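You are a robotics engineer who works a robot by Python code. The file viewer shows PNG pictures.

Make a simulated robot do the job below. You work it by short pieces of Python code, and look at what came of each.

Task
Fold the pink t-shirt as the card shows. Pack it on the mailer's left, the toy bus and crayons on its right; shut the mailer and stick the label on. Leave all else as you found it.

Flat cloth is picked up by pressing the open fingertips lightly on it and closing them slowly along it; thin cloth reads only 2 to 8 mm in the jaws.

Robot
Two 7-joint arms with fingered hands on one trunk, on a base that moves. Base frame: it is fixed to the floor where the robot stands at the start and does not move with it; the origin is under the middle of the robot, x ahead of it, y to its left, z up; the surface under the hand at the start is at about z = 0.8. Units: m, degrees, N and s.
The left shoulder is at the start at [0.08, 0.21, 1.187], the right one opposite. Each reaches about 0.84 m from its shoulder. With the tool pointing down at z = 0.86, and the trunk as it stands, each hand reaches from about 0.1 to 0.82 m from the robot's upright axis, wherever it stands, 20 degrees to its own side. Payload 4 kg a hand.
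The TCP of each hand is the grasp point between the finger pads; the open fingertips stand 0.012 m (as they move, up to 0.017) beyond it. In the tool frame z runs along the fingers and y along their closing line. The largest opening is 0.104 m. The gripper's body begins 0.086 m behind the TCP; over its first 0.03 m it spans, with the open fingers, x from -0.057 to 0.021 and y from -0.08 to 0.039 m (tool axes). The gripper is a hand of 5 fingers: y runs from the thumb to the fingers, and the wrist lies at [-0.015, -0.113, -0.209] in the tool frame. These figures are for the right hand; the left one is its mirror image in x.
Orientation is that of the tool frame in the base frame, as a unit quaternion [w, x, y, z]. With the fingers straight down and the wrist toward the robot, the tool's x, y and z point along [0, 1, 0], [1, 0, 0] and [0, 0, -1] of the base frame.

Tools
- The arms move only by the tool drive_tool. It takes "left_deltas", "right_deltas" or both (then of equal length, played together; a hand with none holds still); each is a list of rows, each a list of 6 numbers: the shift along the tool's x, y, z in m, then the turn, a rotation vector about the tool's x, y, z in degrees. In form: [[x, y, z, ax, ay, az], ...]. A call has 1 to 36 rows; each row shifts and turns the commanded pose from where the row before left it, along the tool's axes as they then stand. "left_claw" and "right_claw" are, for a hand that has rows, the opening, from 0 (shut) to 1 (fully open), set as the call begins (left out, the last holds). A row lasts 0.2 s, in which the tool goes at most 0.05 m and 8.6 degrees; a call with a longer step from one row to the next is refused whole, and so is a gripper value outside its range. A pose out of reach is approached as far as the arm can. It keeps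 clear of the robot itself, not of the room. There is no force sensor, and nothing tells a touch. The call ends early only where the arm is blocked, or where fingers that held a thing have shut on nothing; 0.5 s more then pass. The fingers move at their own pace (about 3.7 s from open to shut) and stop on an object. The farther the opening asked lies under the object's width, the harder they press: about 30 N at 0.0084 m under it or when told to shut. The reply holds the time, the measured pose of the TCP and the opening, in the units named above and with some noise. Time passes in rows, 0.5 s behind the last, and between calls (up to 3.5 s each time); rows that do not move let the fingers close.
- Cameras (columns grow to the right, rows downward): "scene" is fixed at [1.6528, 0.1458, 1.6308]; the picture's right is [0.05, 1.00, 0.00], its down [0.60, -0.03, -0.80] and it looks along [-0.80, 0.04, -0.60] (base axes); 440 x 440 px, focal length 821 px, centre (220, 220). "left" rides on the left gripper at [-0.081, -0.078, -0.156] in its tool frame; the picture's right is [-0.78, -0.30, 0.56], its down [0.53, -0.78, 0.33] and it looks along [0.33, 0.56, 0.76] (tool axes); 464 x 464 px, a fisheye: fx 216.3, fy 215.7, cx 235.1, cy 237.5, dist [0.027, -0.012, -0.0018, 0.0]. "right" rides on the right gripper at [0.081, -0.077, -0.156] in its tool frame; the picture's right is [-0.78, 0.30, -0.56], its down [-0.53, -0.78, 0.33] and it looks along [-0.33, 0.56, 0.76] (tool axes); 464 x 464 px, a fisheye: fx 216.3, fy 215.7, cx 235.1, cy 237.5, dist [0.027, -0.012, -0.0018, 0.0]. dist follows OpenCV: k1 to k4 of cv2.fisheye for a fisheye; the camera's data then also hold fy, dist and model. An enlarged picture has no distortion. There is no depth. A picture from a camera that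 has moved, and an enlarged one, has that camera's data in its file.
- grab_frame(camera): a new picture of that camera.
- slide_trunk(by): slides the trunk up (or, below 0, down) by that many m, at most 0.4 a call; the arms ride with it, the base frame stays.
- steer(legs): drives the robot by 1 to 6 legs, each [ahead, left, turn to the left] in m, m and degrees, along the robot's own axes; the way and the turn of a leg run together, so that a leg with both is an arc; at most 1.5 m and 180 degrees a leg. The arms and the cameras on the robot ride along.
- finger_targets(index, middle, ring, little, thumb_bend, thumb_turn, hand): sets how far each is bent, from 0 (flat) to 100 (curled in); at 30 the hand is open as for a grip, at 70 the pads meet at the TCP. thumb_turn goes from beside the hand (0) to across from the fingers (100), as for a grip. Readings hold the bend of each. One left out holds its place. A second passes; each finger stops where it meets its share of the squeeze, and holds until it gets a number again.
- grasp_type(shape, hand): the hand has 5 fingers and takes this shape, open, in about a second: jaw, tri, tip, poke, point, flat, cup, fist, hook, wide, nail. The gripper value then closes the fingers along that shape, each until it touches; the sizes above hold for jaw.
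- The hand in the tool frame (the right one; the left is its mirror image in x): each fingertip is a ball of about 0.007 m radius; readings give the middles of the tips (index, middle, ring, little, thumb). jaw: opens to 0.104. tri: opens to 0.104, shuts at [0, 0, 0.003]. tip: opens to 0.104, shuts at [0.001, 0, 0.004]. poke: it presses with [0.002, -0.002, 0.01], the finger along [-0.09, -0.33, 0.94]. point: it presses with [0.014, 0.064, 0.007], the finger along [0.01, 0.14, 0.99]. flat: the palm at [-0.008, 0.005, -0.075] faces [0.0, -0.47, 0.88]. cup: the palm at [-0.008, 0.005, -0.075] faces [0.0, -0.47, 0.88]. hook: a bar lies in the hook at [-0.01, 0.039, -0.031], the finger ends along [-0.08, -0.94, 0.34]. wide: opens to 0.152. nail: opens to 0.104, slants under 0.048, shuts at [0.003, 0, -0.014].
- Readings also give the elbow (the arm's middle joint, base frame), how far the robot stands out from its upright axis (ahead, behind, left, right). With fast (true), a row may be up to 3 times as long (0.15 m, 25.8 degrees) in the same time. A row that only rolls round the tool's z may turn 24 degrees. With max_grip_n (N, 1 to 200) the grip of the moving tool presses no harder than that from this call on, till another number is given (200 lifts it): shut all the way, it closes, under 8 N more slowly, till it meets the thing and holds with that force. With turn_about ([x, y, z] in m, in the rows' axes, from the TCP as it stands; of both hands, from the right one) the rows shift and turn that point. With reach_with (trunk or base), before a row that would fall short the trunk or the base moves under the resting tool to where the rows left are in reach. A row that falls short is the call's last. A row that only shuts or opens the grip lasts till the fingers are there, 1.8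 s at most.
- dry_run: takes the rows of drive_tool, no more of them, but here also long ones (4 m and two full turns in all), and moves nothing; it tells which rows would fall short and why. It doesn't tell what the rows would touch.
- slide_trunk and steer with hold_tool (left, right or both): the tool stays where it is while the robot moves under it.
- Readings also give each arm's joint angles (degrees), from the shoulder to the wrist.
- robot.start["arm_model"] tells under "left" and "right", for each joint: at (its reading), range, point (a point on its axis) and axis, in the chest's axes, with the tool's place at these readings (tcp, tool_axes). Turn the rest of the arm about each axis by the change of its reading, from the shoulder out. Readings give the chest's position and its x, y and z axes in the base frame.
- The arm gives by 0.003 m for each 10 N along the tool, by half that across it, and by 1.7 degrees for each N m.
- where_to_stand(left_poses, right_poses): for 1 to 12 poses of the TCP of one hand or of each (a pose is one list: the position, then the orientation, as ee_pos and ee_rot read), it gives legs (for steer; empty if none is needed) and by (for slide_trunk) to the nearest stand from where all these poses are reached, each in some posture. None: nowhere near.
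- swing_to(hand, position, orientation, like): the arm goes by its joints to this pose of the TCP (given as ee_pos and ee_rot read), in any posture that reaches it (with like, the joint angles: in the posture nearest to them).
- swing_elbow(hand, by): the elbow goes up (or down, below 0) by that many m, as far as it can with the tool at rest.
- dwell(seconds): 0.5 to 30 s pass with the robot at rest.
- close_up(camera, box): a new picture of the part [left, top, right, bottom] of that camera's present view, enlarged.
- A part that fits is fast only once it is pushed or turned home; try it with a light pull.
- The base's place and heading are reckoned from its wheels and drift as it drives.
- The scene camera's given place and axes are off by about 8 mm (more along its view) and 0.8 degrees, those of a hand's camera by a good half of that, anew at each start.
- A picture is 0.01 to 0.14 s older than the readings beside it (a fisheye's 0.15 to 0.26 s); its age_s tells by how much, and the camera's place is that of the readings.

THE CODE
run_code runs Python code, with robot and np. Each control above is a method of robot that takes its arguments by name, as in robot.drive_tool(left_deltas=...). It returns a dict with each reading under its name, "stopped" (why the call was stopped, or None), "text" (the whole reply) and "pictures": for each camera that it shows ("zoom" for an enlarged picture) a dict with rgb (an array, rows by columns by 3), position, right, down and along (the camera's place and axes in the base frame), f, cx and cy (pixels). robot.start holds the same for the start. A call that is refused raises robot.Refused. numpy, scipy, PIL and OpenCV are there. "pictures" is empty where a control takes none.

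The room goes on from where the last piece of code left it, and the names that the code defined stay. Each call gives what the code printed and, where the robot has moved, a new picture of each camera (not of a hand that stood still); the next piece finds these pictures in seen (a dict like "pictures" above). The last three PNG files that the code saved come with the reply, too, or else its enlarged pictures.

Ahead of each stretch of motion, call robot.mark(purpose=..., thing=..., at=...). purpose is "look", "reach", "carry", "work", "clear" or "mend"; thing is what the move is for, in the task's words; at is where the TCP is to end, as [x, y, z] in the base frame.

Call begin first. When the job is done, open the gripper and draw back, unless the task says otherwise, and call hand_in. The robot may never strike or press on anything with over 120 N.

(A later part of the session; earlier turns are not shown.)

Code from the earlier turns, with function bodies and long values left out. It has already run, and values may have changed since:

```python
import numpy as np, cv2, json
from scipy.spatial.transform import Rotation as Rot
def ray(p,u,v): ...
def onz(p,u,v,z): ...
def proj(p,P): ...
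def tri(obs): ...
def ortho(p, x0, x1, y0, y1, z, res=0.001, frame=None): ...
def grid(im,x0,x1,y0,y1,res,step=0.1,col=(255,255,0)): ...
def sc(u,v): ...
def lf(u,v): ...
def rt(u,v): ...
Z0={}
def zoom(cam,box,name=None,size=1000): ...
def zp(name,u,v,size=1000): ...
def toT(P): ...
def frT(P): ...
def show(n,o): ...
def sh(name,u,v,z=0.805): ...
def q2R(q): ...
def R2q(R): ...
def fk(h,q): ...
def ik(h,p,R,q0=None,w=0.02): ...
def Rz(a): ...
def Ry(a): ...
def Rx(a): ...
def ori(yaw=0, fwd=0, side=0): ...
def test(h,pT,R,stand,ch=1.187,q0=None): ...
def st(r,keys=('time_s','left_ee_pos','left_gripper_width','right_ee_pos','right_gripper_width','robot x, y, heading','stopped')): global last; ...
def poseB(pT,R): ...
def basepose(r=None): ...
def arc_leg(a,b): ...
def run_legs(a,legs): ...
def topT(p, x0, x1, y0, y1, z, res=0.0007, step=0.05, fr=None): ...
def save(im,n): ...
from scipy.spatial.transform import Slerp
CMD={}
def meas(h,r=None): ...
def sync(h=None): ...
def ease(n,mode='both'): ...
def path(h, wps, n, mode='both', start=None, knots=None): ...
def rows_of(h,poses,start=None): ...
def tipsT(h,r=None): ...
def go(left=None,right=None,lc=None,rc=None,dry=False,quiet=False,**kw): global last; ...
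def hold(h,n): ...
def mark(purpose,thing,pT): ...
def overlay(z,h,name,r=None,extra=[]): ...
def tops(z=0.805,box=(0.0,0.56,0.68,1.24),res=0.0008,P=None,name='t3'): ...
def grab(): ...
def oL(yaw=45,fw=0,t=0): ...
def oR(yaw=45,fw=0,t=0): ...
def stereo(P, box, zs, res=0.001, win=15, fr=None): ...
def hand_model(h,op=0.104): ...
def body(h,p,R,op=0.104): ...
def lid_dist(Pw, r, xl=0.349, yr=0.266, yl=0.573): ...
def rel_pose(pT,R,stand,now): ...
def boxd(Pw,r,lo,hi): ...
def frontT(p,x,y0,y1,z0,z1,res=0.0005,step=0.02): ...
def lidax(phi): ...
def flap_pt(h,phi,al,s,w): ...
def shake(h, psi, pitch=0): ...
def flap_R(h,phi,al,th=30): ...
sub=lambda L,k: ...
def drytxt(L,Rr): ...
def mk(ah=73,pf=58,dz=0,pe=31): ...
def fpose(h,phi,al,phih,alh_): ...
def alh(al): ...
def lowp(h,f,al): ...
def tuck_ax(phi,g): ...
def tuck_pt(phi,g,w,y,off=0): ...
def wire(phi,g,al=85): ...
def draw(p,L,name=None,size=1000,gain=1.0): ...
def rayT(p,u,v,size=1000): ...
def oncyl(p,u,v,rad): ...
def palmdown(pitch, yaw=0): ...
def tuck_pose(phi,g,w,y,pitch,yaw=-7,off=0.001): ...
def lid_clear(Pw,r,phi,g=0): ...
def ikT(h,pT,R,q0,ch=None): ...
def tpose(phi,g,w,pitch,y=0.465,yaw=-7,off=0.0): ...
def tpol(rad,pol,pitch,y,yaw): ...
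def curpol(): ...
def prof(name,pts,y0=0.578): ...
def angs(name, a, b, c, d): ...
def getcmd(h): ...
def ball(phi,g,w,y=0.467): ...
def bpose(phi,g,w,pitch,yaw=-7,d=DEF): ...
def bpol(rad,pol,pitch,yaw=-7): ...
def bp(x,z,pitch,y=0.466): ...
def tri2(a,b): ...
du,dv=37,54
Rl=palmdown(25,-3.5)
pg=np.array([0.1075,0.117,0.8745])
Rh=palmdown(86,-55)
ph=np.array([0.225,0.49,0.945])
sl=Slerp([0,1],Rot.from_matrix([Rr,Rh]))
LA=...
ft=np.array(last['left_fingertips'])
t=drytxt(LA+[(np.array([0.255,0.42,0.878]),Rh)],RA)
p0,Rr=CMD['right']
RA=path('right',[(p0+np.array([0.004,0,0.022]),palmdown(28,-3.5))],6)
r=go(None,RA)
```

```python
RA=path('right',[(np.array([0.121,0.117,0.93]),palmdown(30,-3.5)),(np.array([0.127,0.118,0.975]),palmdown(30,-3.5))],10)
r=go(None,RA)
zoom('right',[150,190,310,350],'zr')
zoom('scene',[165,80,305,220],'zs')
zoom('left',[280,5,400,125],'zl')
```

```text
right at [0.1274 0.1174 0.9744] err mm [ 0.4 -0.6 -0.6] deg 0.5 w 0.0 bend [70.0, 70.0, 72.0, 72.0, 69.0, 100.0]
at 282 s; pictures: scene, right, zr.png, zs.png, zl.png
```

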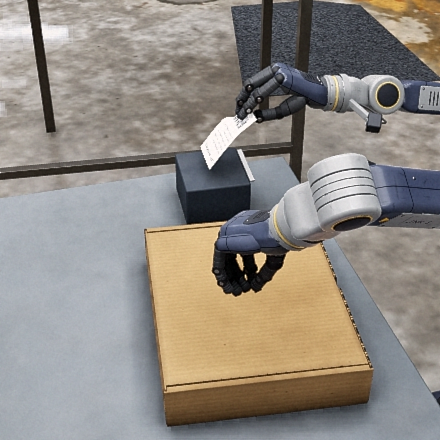

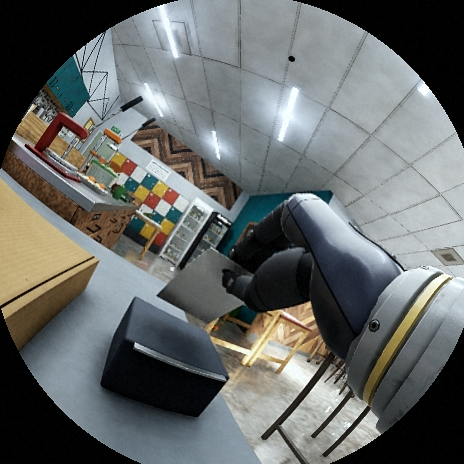

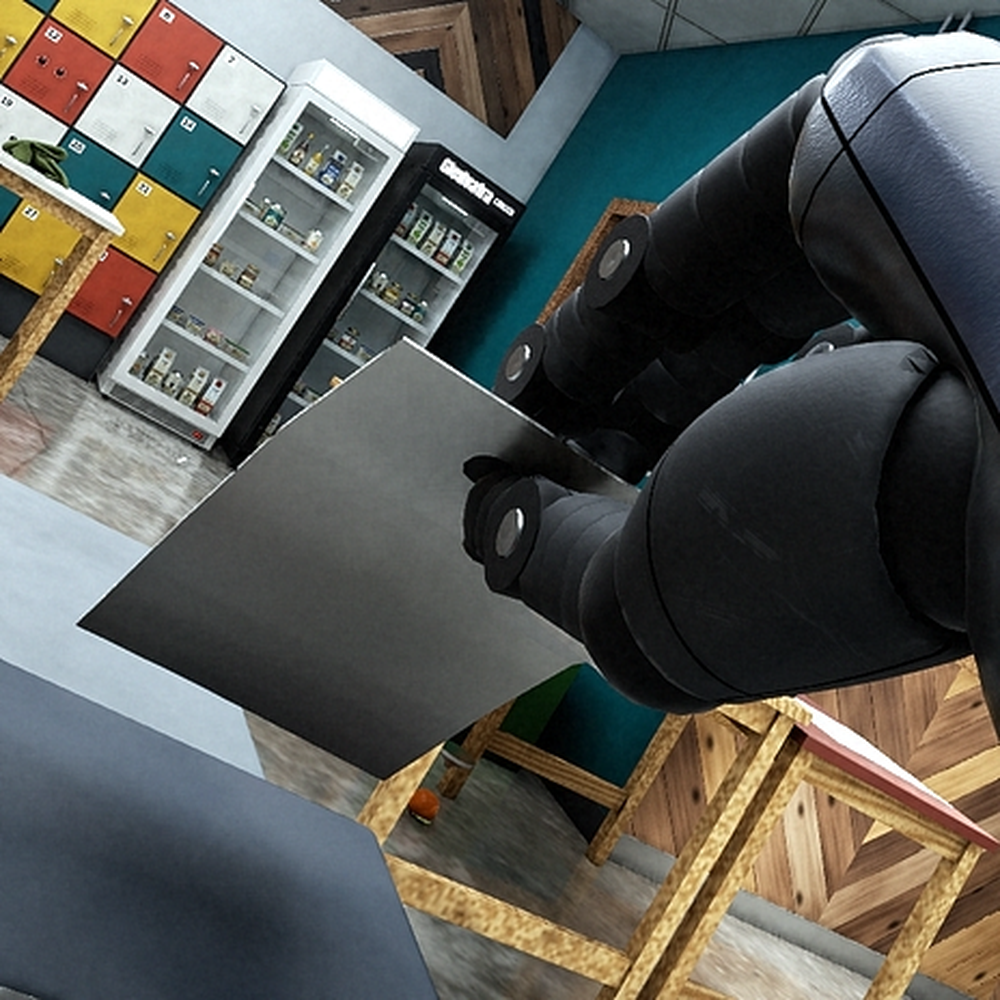

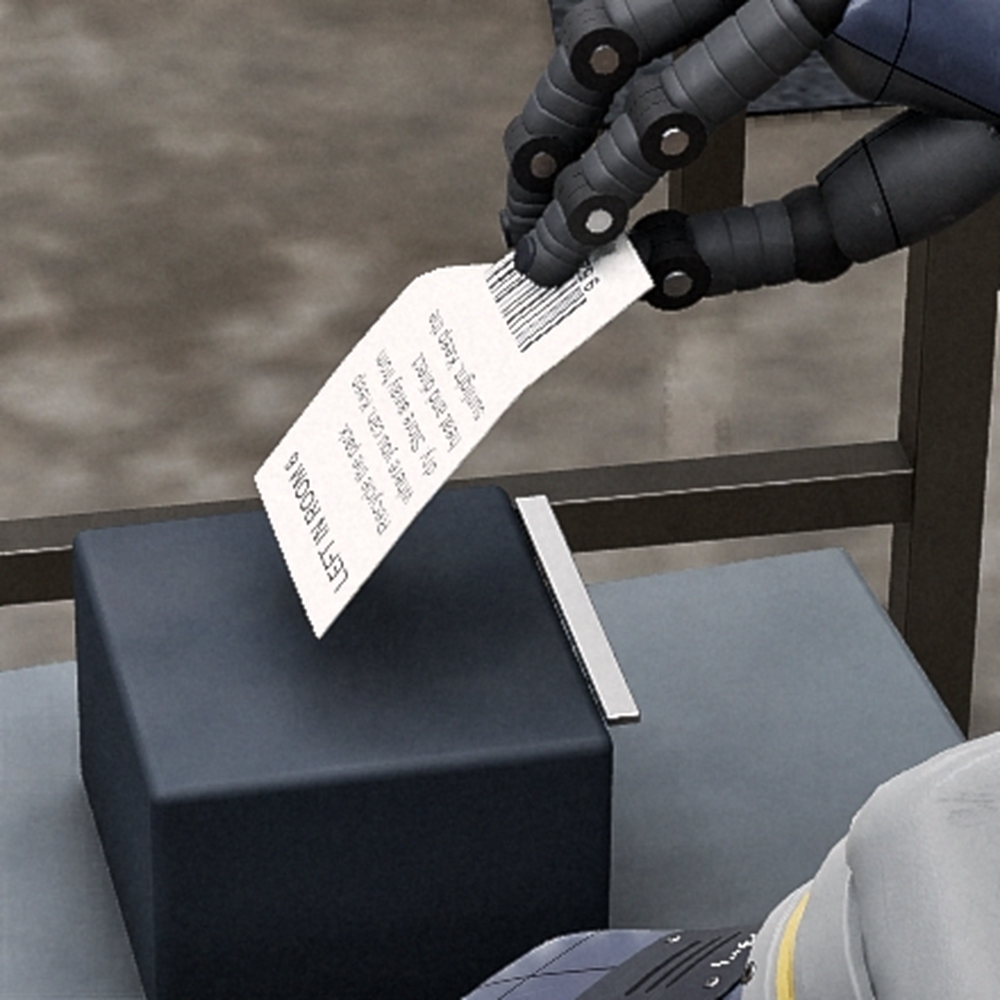

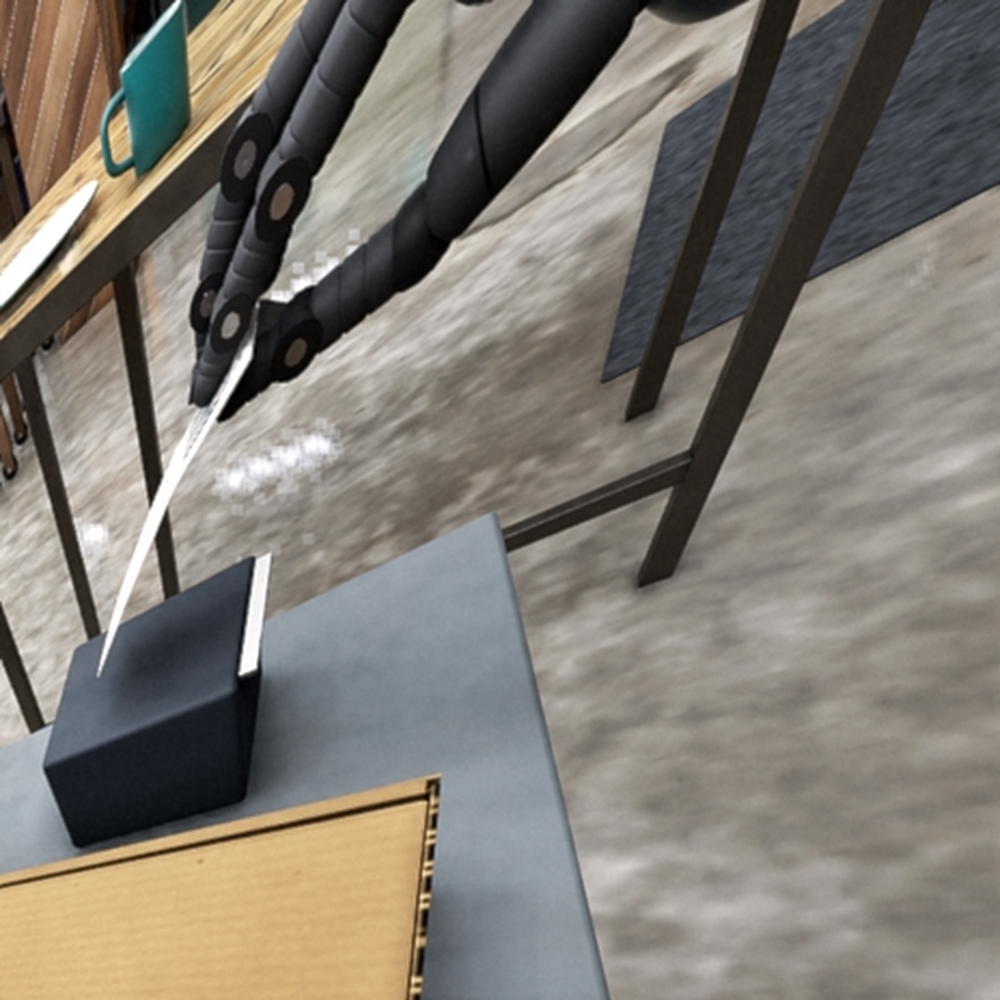

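```python
C={}
for nm,s,rr in (('far left',(319,638),(77,624)),('far right',(255,478),(386,779)),('near left',(654,285),(406,339))):
    C[nm]=tri2(rayT(Z0['zs'],s[0]-du,s[1]-dv),rayT(Z0['zr'],*rr)); print(nm,C[nm])
G=grab()
save(topT(G['left'],0.04,0.40,0.20,0.64,0.8645,0.0005,0.02),'t3')
print(meas('right')[0],tipsT('right'))
```

```text
far left (array([0.1955, 0.1536, 0.9037]), 0.0023)
far right (array([0.1921, 0.0787, 0.9019]), 0.0025)
near left (array([0.1175, 0.155 , 0.9845]), 0.0017)
[0.1274 0.1174 0.9744] [[0.1336 0.1232 0.9767]
 [0.1329 0.1046 0.9762]
 [0.125  0.0902 0.9735]
 [0.1148 0.0747 0.9811]
 [0.1265 0.1174 0.9676]]
at 282 s; pictures: t3.png
```

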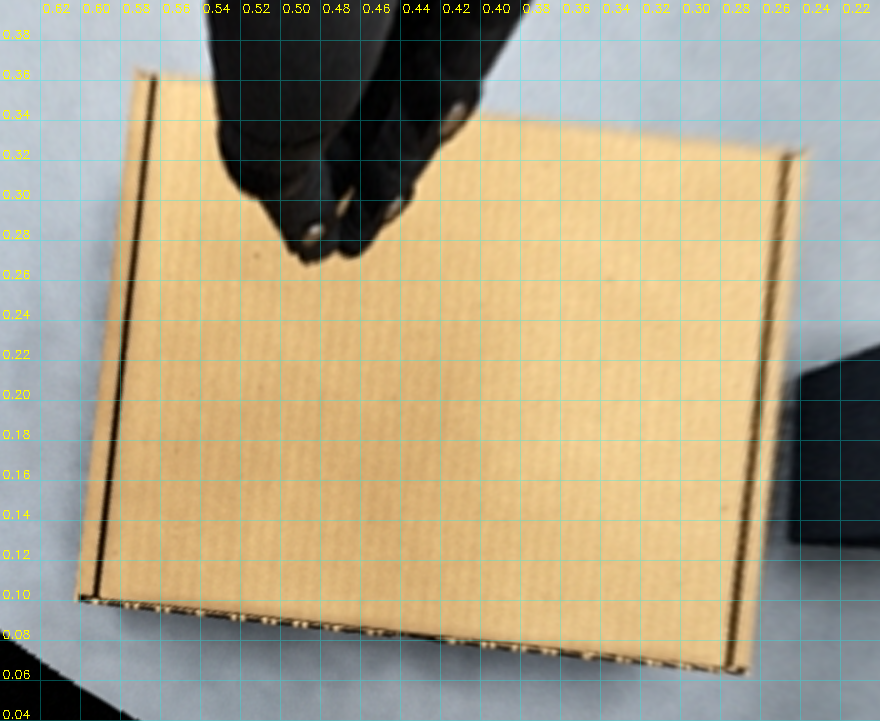

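```python
CY=-6.4; ex=np.array([np.cos(np.radians(CY)),np.sin(np.radians(CY)),0]); ey=np.array([-ex[1],ex[0],0]); CC=np.array([0.213,0.419,0.8660])
FAR=CC+0.0565*ex; Rp=palmdown(30,-7.3)
def arcp(a,rad=0.099): return FAR-rad*np.cos(np.radians(a))*ex+np.array([0,0,rad*np.sin(np.radians(a))])
pc=FAR-0.0664*ex+np.array([0,0,0.0735])
RA=path('right',[(np.array([0.165,0.27,0.985]),palmdown(30,-5.5)),(pc+np.array([-0.002,-0.008,0.024]),Rp),(pc,Rp)],20,knots=[0.36,0.72,1])
B,rb=body('left',*CMD['left'],0.0)
print([round(float((np.linalg.norm(body('right',p,R,0)[0][:,None]-B[None],axis=2)-body('right',p,R,0)[1][:,None]-rb[None]).min()),3) for p,R in RA+[(arcp(a),Rp) for a in (35,20,10)]])
t=drytxt(None,RA+[(arcp(a),Rp) for a in (35,20,10)]); print(t,pc)
if t.startswith('every'):
    mark('carry',"label",pc)
    r=go(None,RA); print(r['right_joint angles'])
    zoom('right',[150,190,310,350],'zr')
    zoom('left',[180,130,380,330],'zl')
    zoom('scene',[160,200,340,380],'zs')
```

```text
[0.315, 0.299, 0.274, 0.251, 0.228, 0.206, 0.186, 0.166, 0.139, 0.11, 0.083, 0.06, 0.044, 0.038, 0.037, 0.036, 0.036, 0.036, 0.037, 0.037, 0.047, 0.058, 0.067]
every row is in reach [0.2032 0.4201 0.9395]
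right at [0.2028 0.4199 0.9407] err mm [-0.3 -0.2  1.2] deg 0.1 w 0.0 bend [70.0, 70.0, 72.0, 72.0, 69.0, 100.0]
[0.5, 23.8, -55.8, 80.3, -76.4, -61.3, 89.5]
at 287 s; pictures: scene, right, zr.png, zl.png, zs.png
```

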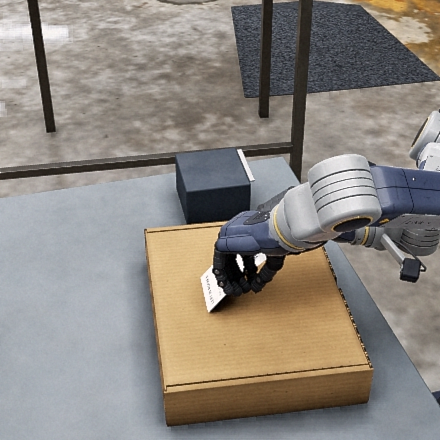

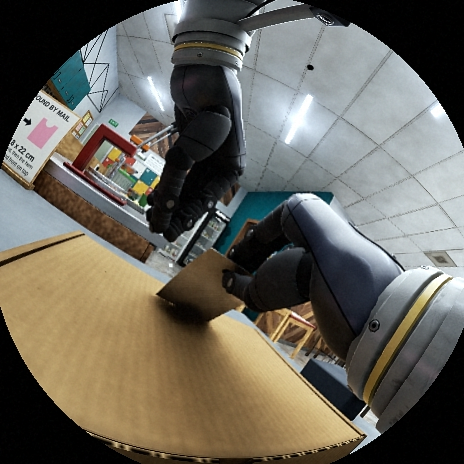

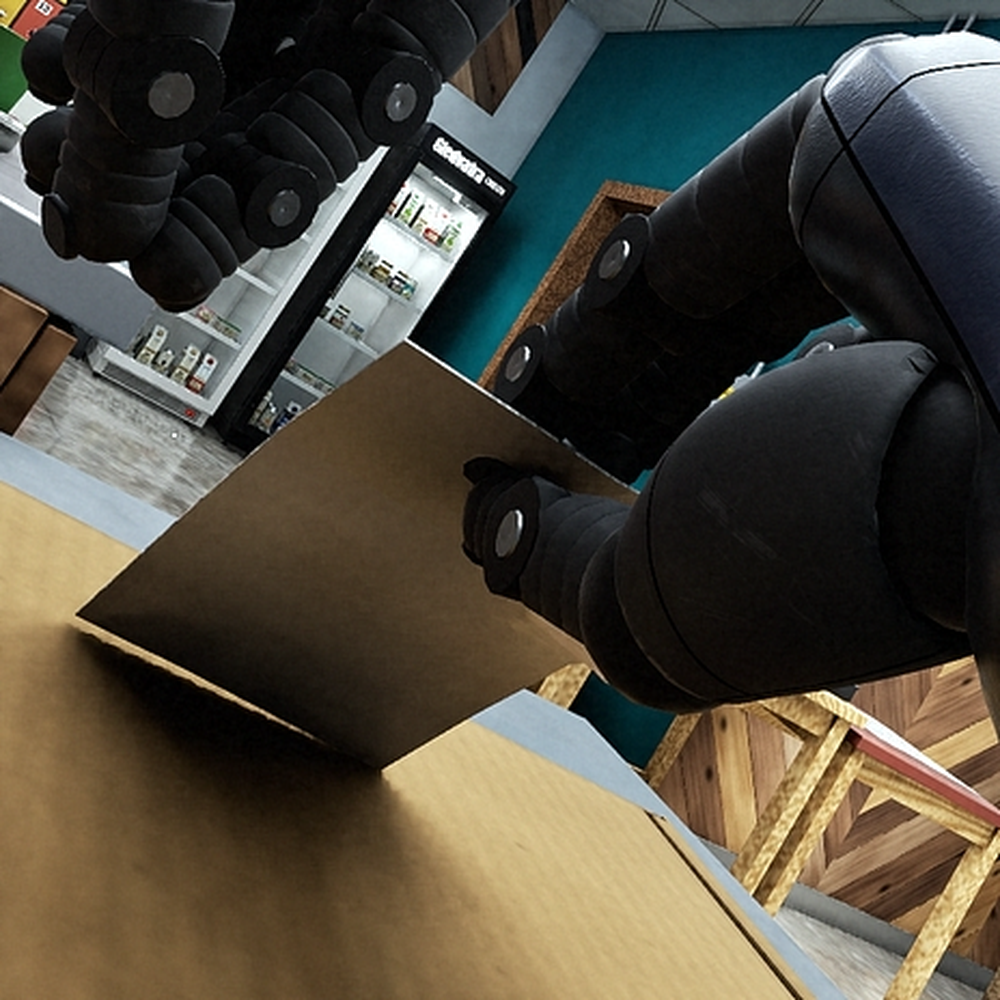

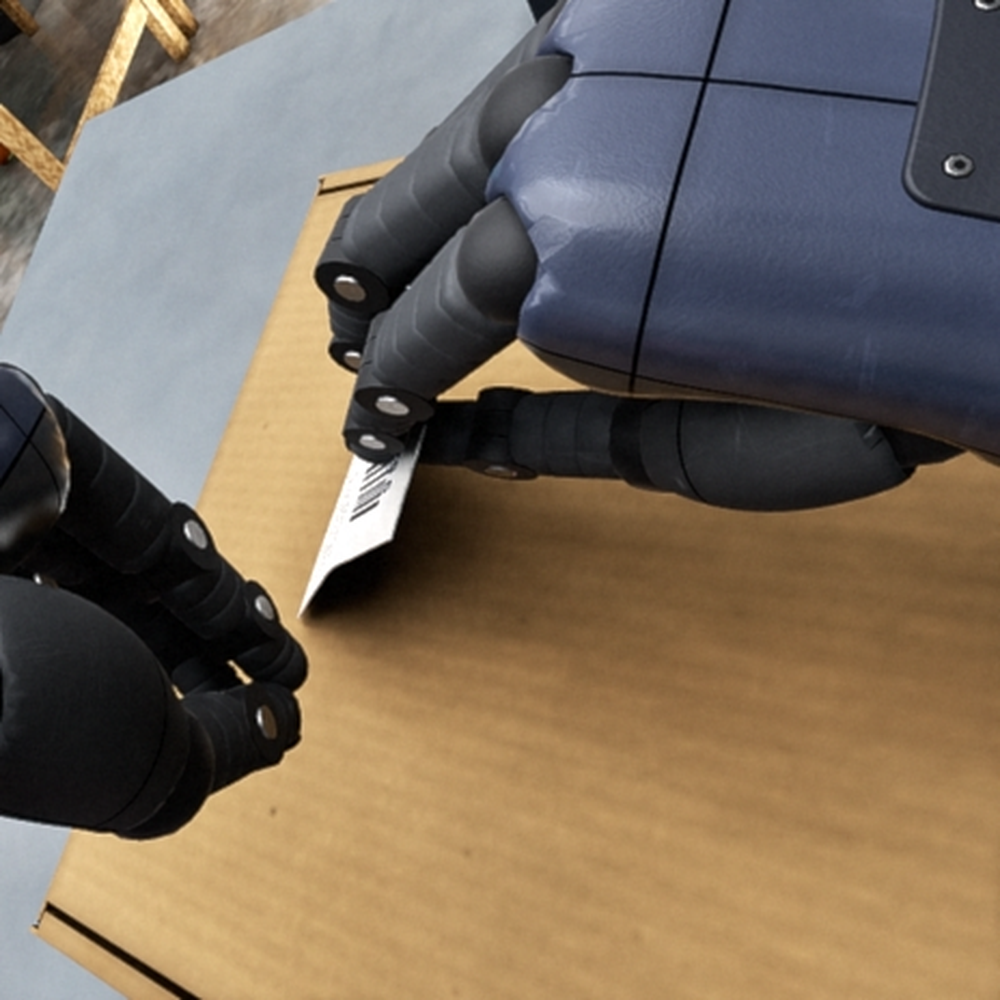

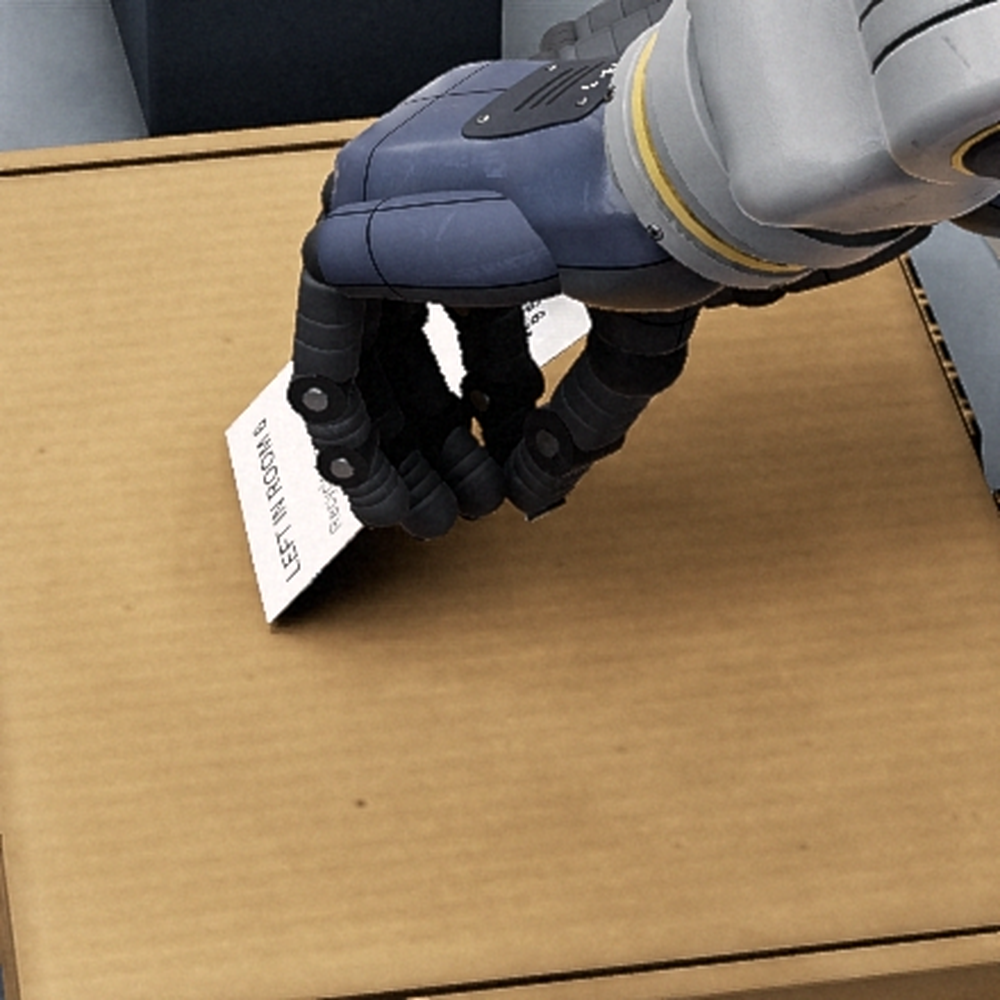

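```python
e=np.array(ease(11,'both')); p0=CMD['right'][0]; d=p0-FAR; a0=np.degrees(np.arctan2(d[2],-d@ex)); r0=np.hypot(d[2],d@ex); print(a0,r0)
RA=[(arcp(a0+(10.6-a0)*t,r0+(0.0995-r0)*t),palmdown(30+3*t,-7.3)) for t in e]
pL=FAR-0.03*ex-0.006*ey; pL[2]=0.8745; Rh=palmdown(88,-55)
LA=hold('left',6)+path('left',[(np.array([0.24,0.44,0.925]),Rh),(pL+np.array([0,0.002,0.022]),Rh),(pL,Rh)],12,knots=[0.32,0.6,1])
RR=RA+[RA[-1]]*7
print([round(float((np.linalg.norm(body('right',*a,0)[0][:,None]-body('left',*b,0)[0][None],axis=2)-body('right',*a,0)[1][:,None]-rb[None]).min()),3) for a,b in zip(RR,LA)],RA[-1][0],pL)
t=drytxt(LA,RR); print(t)
if t.startswith('every'):
    mark('work',"label",RA[-1][0])
    r=go(LA,RR); print(tipsT('left').round(4),tipsT('right').round(4))
    zoom('right',[150,190,310,350],'zr')
    zoom('left',[170,190,350,370],'zl')
    zoom('scene',[160,200,340,380],'zs')
```

```text
47.90529892491009 0.09905155223417755
[0.038, 0.041, 0.044, 0.047, 0.05, 0.053, 0.053, 0.052, 0.053, 0.052, 0.045, 0.035, 0.029, 0.027, 0.026, 0.023, 0.023, 0.022] [0.172  0.4236 0.8843] [0.2387 0.4101 0.8745]
every row is in reach
left at [0.2388 0.4107 0.877 ] err mm [0.1 0.6 2.5] deg 0.2 w 0.0 bend [71.0, 72.0, 71.0, 71.0, 71.0, 100.0]
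right at [0.1719 0.4234 0.8858] err mm [-0.1 -0.2  1.5] deg 0.3 w 0.0 bend [70.0, 71.0, 72.0, 72.0, 69.0, 100.0]
[[0.235  0.4043 0.8736]
 [0.2487 0.4165 0.8736]
 [0.2631 0.4232 0.8774]
 [0.2764 0.4297 0.8893]
 [0.2362 0.4149 0.8751]] [[0.1782 0.4274 0.8865]
 [0.1769 0.4117 0.8869]
 [0.1671 0.3966 0.886 ]
 [0.1569 0.3817 0.8933]
 [0.1707 0.4236 0.8791]]
at 291 s; pictures: scene, right, left, zr.png, zl.png, zs.png
```

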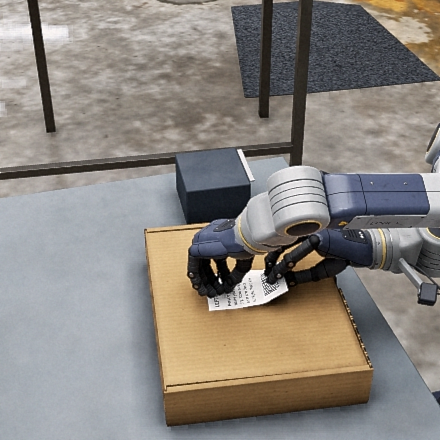

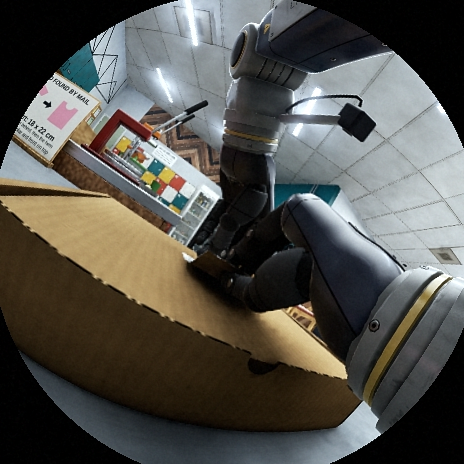

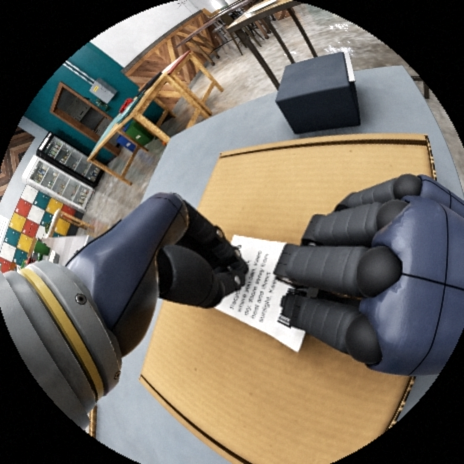

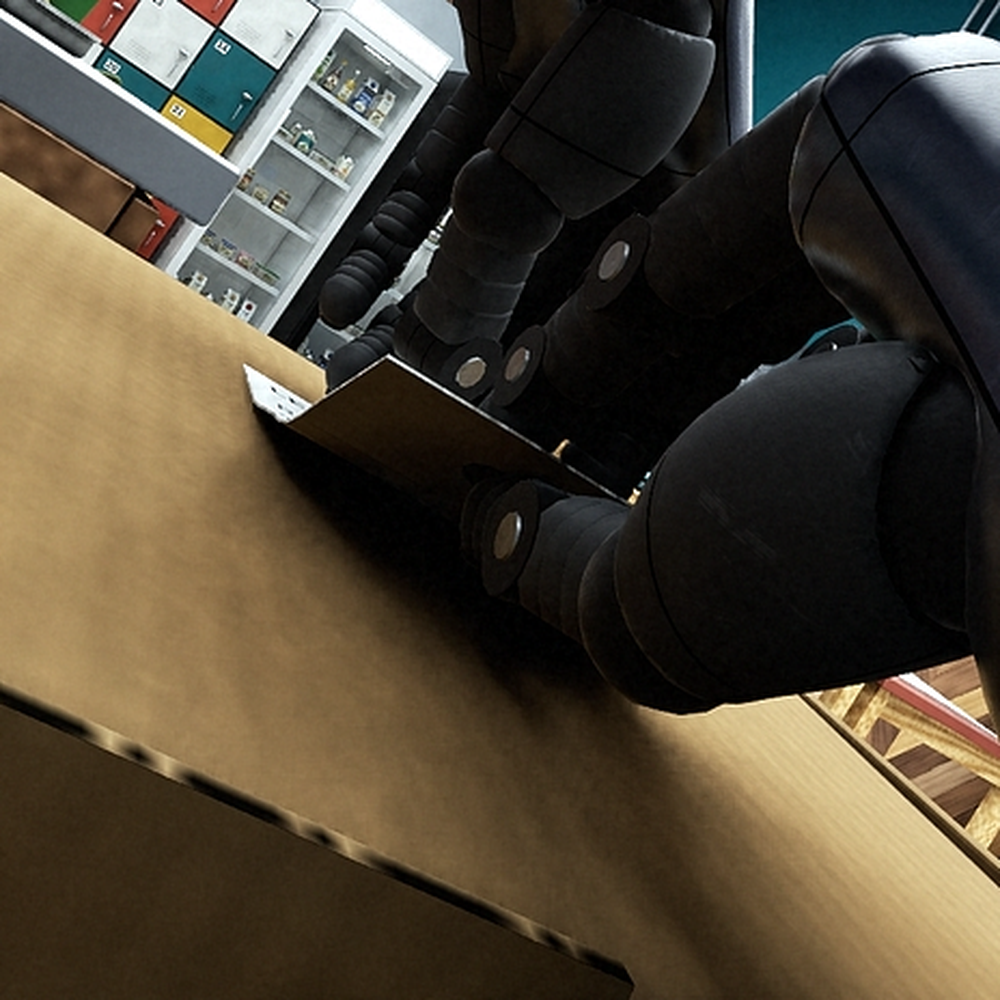

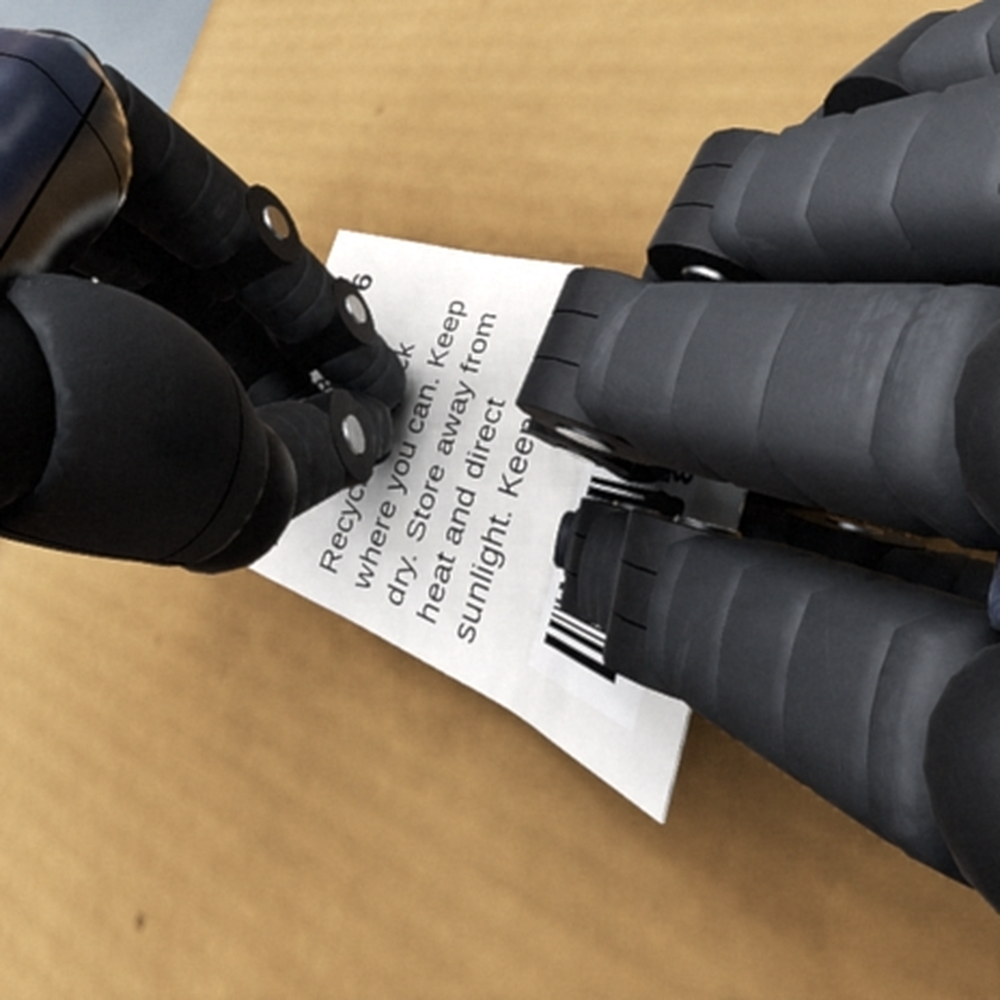

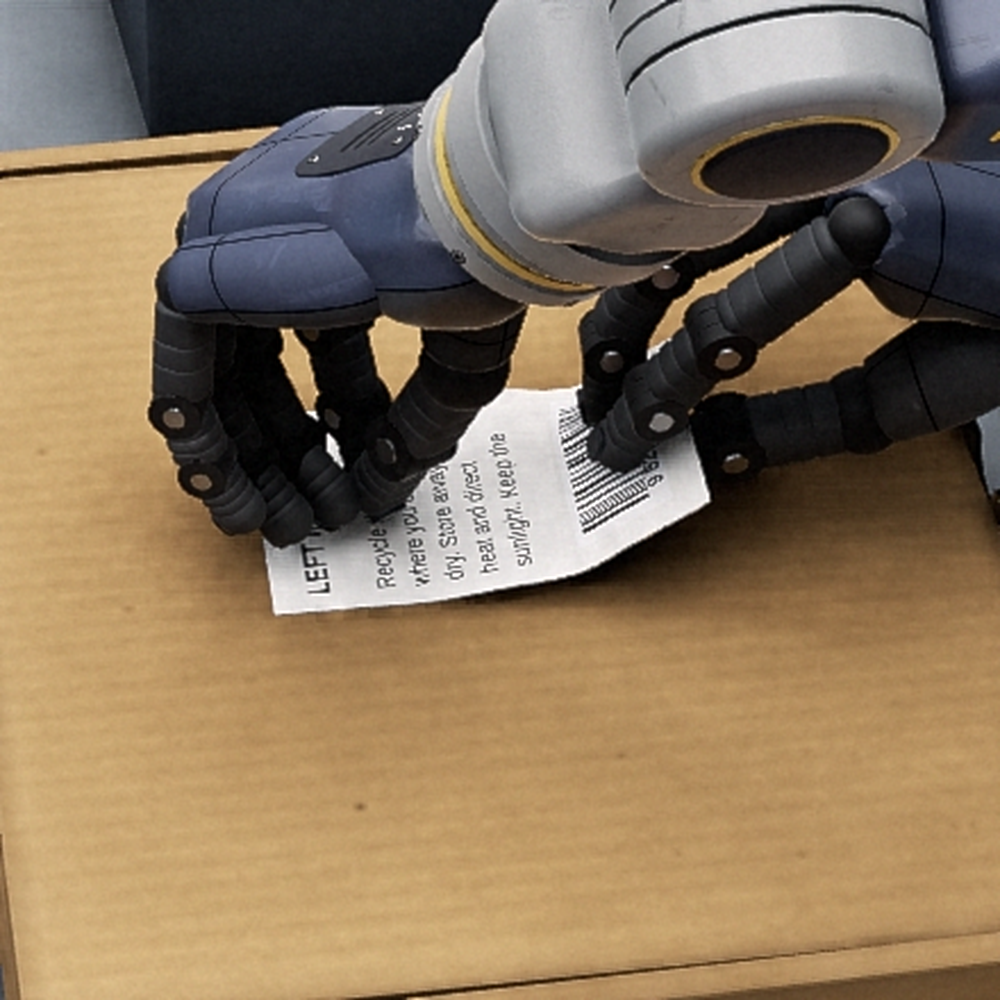

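```python
mark('clear',"label",[0.12,0.43,0.886])
r=robot.finger_targets(index=56,middle=56,ring=56,little=56,hand='right'); st(r); print(r['right_bend'],np.array(r['right_fingertips']))
ft=np.array(r['right_fingertips']); Rs=palmdown(45,CY+3); tipR=ft[:2].mean(0)
stop=CC-0.131*ex-0.0085*ex+0.008*ey; stop[2]=0.845; ps=stop-Rs@tipR
p0,Rr=CMD['right']
RA=path('right',[(p0-0.04*ex+np.array([0,0,0.002]),Rr),(p0-0.10*ex+np.array([0,0,0.003]),palmdown(39,-5)),(ps-0.014*ex+np.array([0,0,0.022]),palmdown(43,-4)),(ps-0.008*ex+np.array([0,0,0.002]),Rs),(ps,Rs)],18,knots=[0.26,0.5,0.7,0.87,1])
print([(np.round((p+R@tipR)[[0,2]],3).tolist(),np.round((p+R@ft[4])[[0,2]],3).tolist()) for p,R in RA])
print(min(boxd(*body('right',p,R,0.0),(0.008,-0.01,0.7),(1,1,0.8005)).min() for p,R in RA))
t=drytxt(None,RA); print(t)
zoom('scene',[160,200,340,380],'zs')
```

```text
{'time_s': 292.6, 'left_ee_pos': [0.7843, 0.1928, 0.877], 'left_gripper_width': 0.0, 'right_ee_pos': [0.783, 0.2604, 0.8844], 'right_gripper_width': 0.0045, 'robot x, y, heading': [0.6637, 0.8195, -78.1], 'stopped': None}
[60.0, 62.0, 60.0, 66.0, 72.0, 100.0] [[ 0.0055  0.0118  0.0061]
 [-0.0115  0.0183  0.0041]
 [-0.0289  0.0182  0.0037]
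 [-0.0451  0.013  -0.0111]
 [ 0.     -0.0063  0.0026]]
[([0.182, 0.894], [0.168, 0.878]), ([0.177, 0.895], [0.163, 0.878]), ([0.168, 0.895], [0.154, 0.879]), ([0.157, 0.896], [0.144, 0.879]), ([0.146, 0.896], [0.133, 0.88]), ([0.133, 0.896], [0.119, 0.88]), ([0.116, 0.896], [0.102, 0.88]), ([0.099, 0.896], [0.084, 0.881]), ([0.086, 0.896], [0.071, 0.881]), ([0.075, 0.891], [0.06, 0.876]), ([0.066, 0.88], [0.05, 0.866]), ([0.061, 0.869], [0.045, 0.855]), ([0.062, 0.86], [0.046, 0.847]), ([0.064, 0.852], [0.048, 0.838]), ([0.068, 0.847], [0.051, 0.834]), ([0.071, 0.846], [0.054, 0.832]), ([0.074, 0.845], [0.057, 0.832]), ([0.075, 0.845], [0.059, 0.832])]
0.02310032649651495
every row is in reach
at 293 s; pictures: scene, right, zs.png
```

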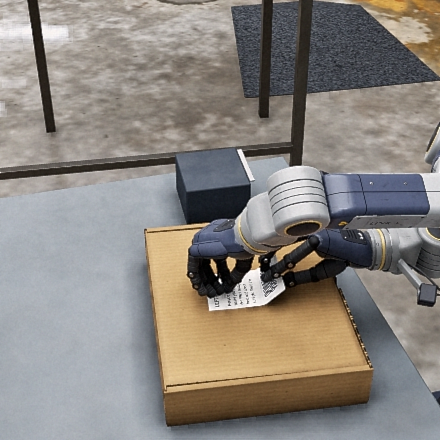

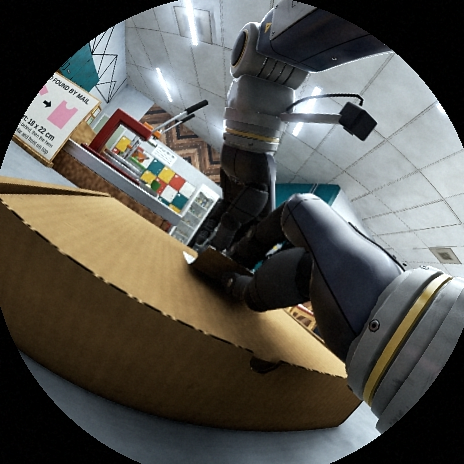

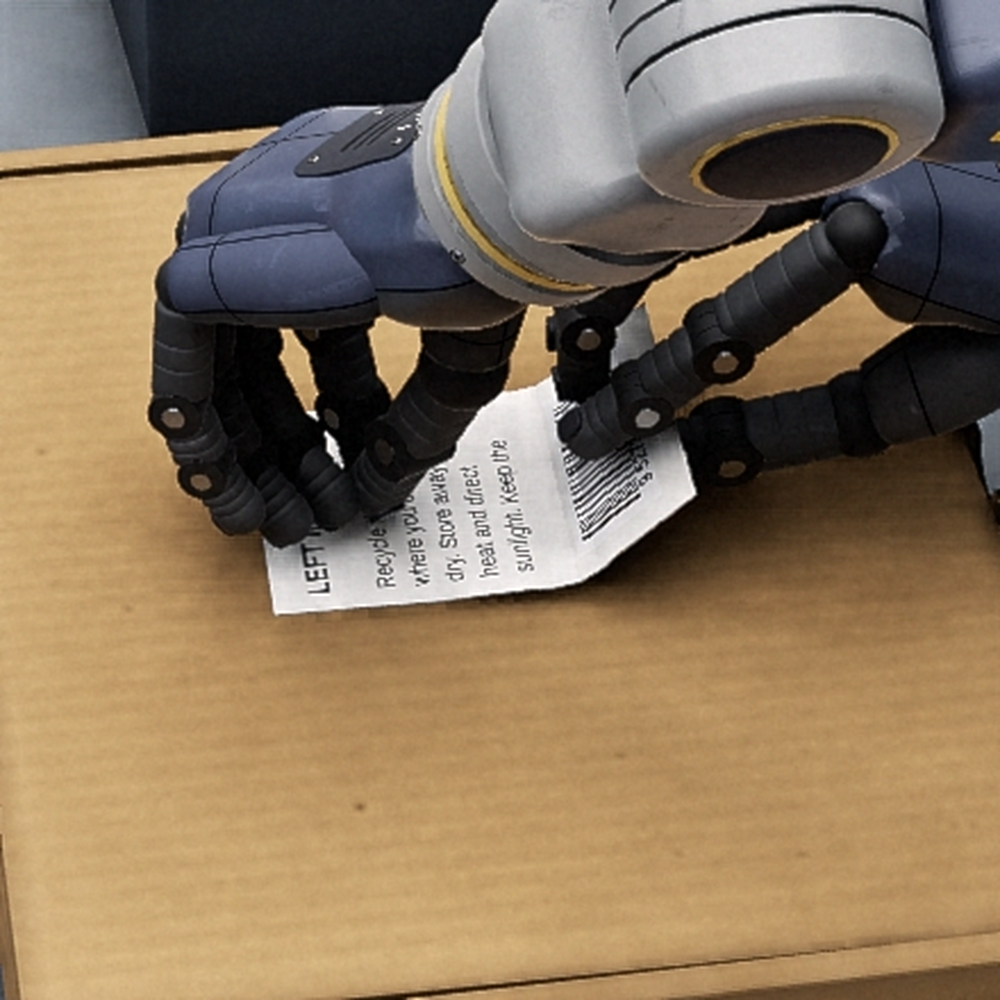

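```python
tipR=np.array([-0.0027,0.0247,0.004]); ps=stop-Rs@tipR
RA=path('right',[(p0-0.04*ex+np.array([0,0,0.001]),Rr),(p0-0.108*ex+np.array([0,0,0.002]),palmdown(39,-5)),(ps-0.014*ex+np.array([0,0,0.026]),palmdown(43,-4)),(ps-0.008*ex+np.array([0,0,0.002]),Rs),(ps,Rs)],19,knots=[0.28,0.52,0.7,0.87,1])
print([(np.round((p+R@tipR)[[0,2]],3).tolist(),np.round((p+R@ft[4])[[0,2]],3).tolist()) for p,R in RA])
print(min(boxd(*body('right',p,R,0.0),(0.008,-0.01,0.7),(1,1,0.8005)).min() for p,R in RA))
t=drytxt(None,RA); print(t)
if t.startswith('every'):
    mark('reach',"mailer's front wall",ps)
    r=go(None,RA); print(tipsT('right').round(4))
    zoom('left',[170,190,350,370],'zl')
    zoom('scene',[160,200,380,420],'zs')
```

```text
[([0.187, 0.903], [0.169, 0.878]), ([0.183, 0.903], [0.166, 0.878]), ([0.176, 0.903], [0.158, 0.878]), ([0.167, 0.903], [0.149, 0.878]), ([0.157, 0.904], [0.139, 0.878]), ([0.146, 0.904], [0.128, 0.879]), ([0.13, 0.904], [0.112, 0.879]), ([0.112, 0.904], [0.092, 0.879]), ([0.094, 0.903], [0.074, 0.88]), ([0.081, 0.903], [0.061, 0.88]), ([0.071, 0.895], [0.05, 0.873]), ([0.063, 0.882], [0.042, 0.86]), ([0.061, 0.871], [0.039, 0.849]), ([0.062, 0.86], [0.04, 0.839]), ([0.065, 0.851], [0.042, 0.83]), ([0.068, 0.847], [0.045, 0.826]), ([0.071, 0.845], [0.049, 0.825]), ([0.074, 0.845], [0.051, 0.824]), ([0.075, 0.845], [0.053, 0.824])]
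0.015498928598759572
every row is in reach
right at [0.0511 0.4477 0.8413] err mm [-4.1  1.3 10.9] deg 2.1 w 0.0336 bend [42.0, 54.0, 56.0, 56.0, 71.0, 100.0]
[[0.0845 0.4529 0.8675]
 [0.0721 0.4353 0.8609]
 [0.0666 0.4182 0.8603]
 [0.0587 0.4036 0.8698]
 [0.0487 0.4478 0.8349]]
at 297 s; pictures: scene, right, zl.png, zs.png
```

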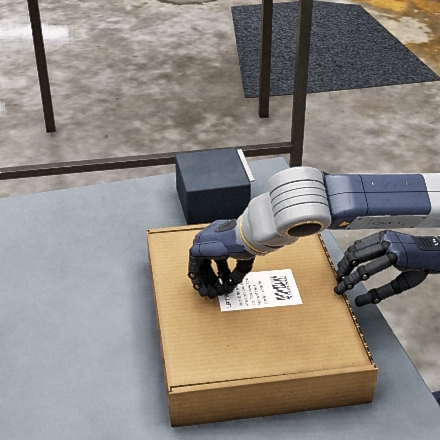

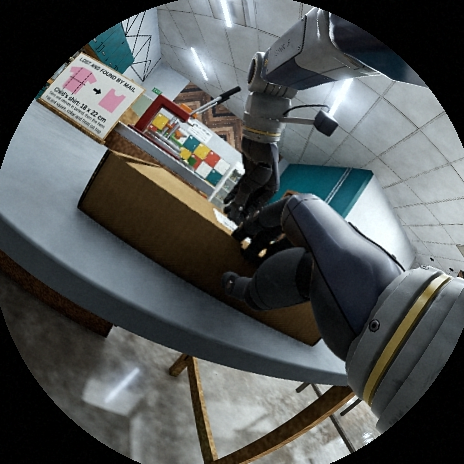

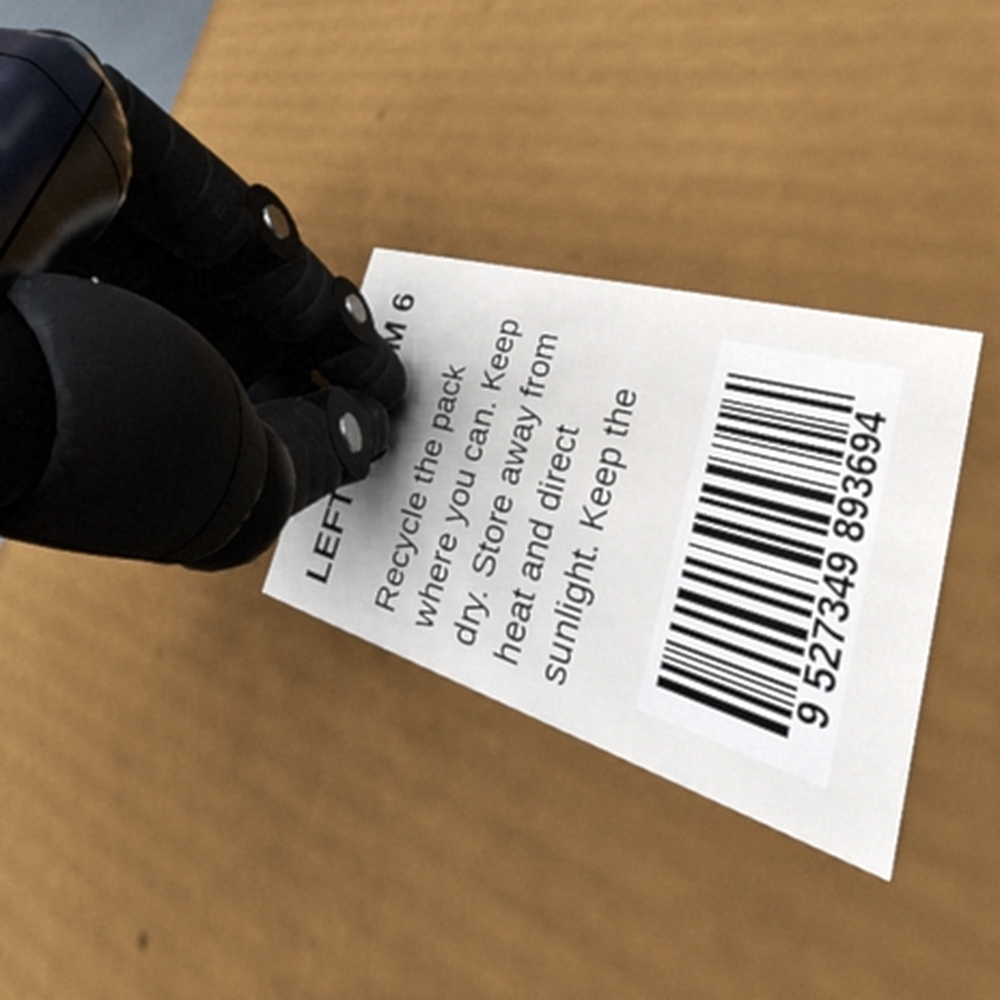

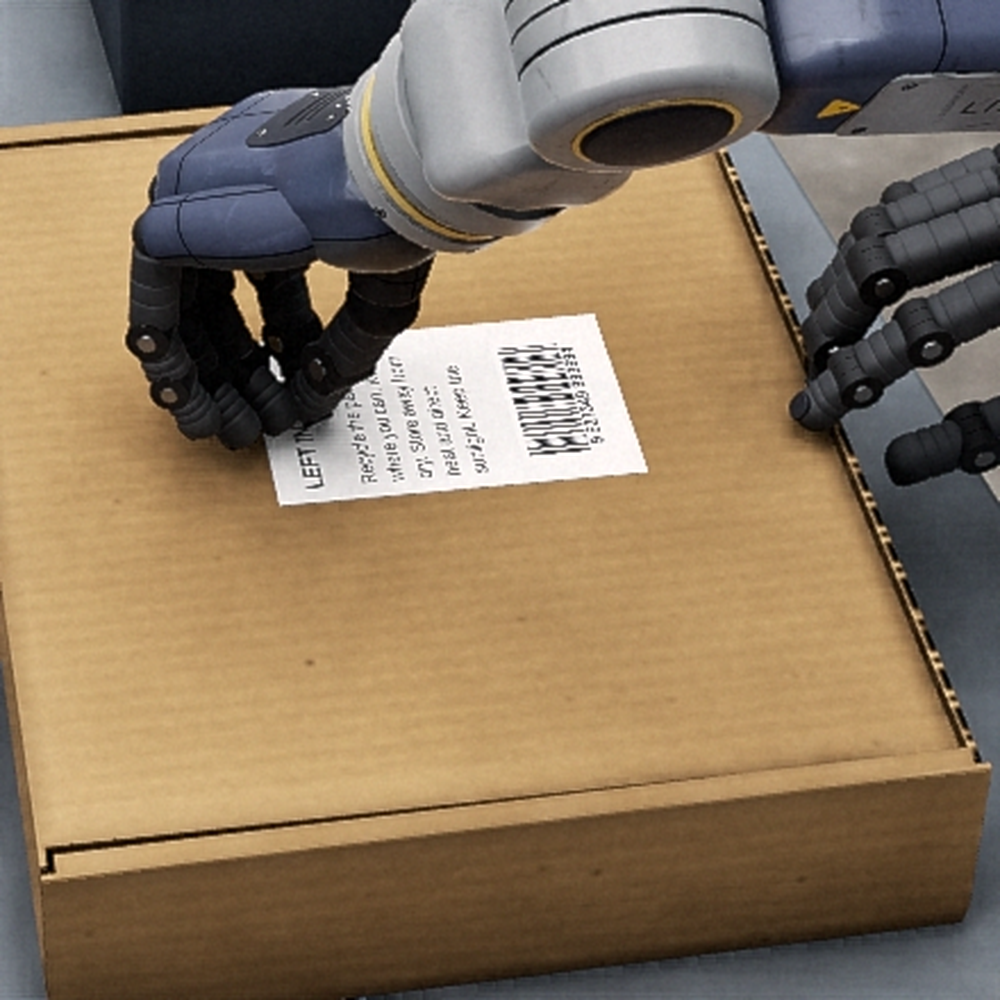

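```python
print('left err',(meas('left')[0]-CMD['left'][0])*1000, tipsT('left').round(4))
pa,Ra=getcmd('right'); print('aim',pa,CMD['right'][0])
if np.linalg.norm(pa-CMD['right'][0])>0.002: CMD['right']=(pa,CMD['right'][1])
tgt=meas('right')[0]+np.array([0.0,0,-0.002])
mark('mend',"mailer's front wall",tgt)
r=go(None,path('right',[(tgt,None)],3)); print(tipsT('right').round(4))
G=grab()
save(topT(G['left'],0.04,0.40,0.20,0.64,0.8645,0.0005,0.02),'t3')
zoom('right',[180,190,280,290],'zr')
```

```text
left err [-1.0894  0.5959  1.4   ] [[0.2351 0.4039 0.8727]
 [0.2479 0.4155 0.8733]
 [0.2618 0.4232 0.8763]
 [0.2751 0.4298 0.8883]
 [0.2361 0.4135 0.8735]]
aim [0.0555 0.4462 0.8311] [0.0552 0.4464 0.8304]
right at [0.0506 0.4474 0.8424] err mm [-0.5 -0.2  3.1] deg 0.7 w 0.0334 bend [42.0, 54.0, 56.0, 56.0, 71.0, 100.0]
[[0.0838 0.4525 0.8681]
 [0.0728 0.4346 0.861 ]
 [0.0657 0.4171 0.8615]
 [0.0589 0.4033 0.8705]
 [0.0481 0.4476 0.8361]]
at 298 s; pictures: scene, t3.png, zr.png
```

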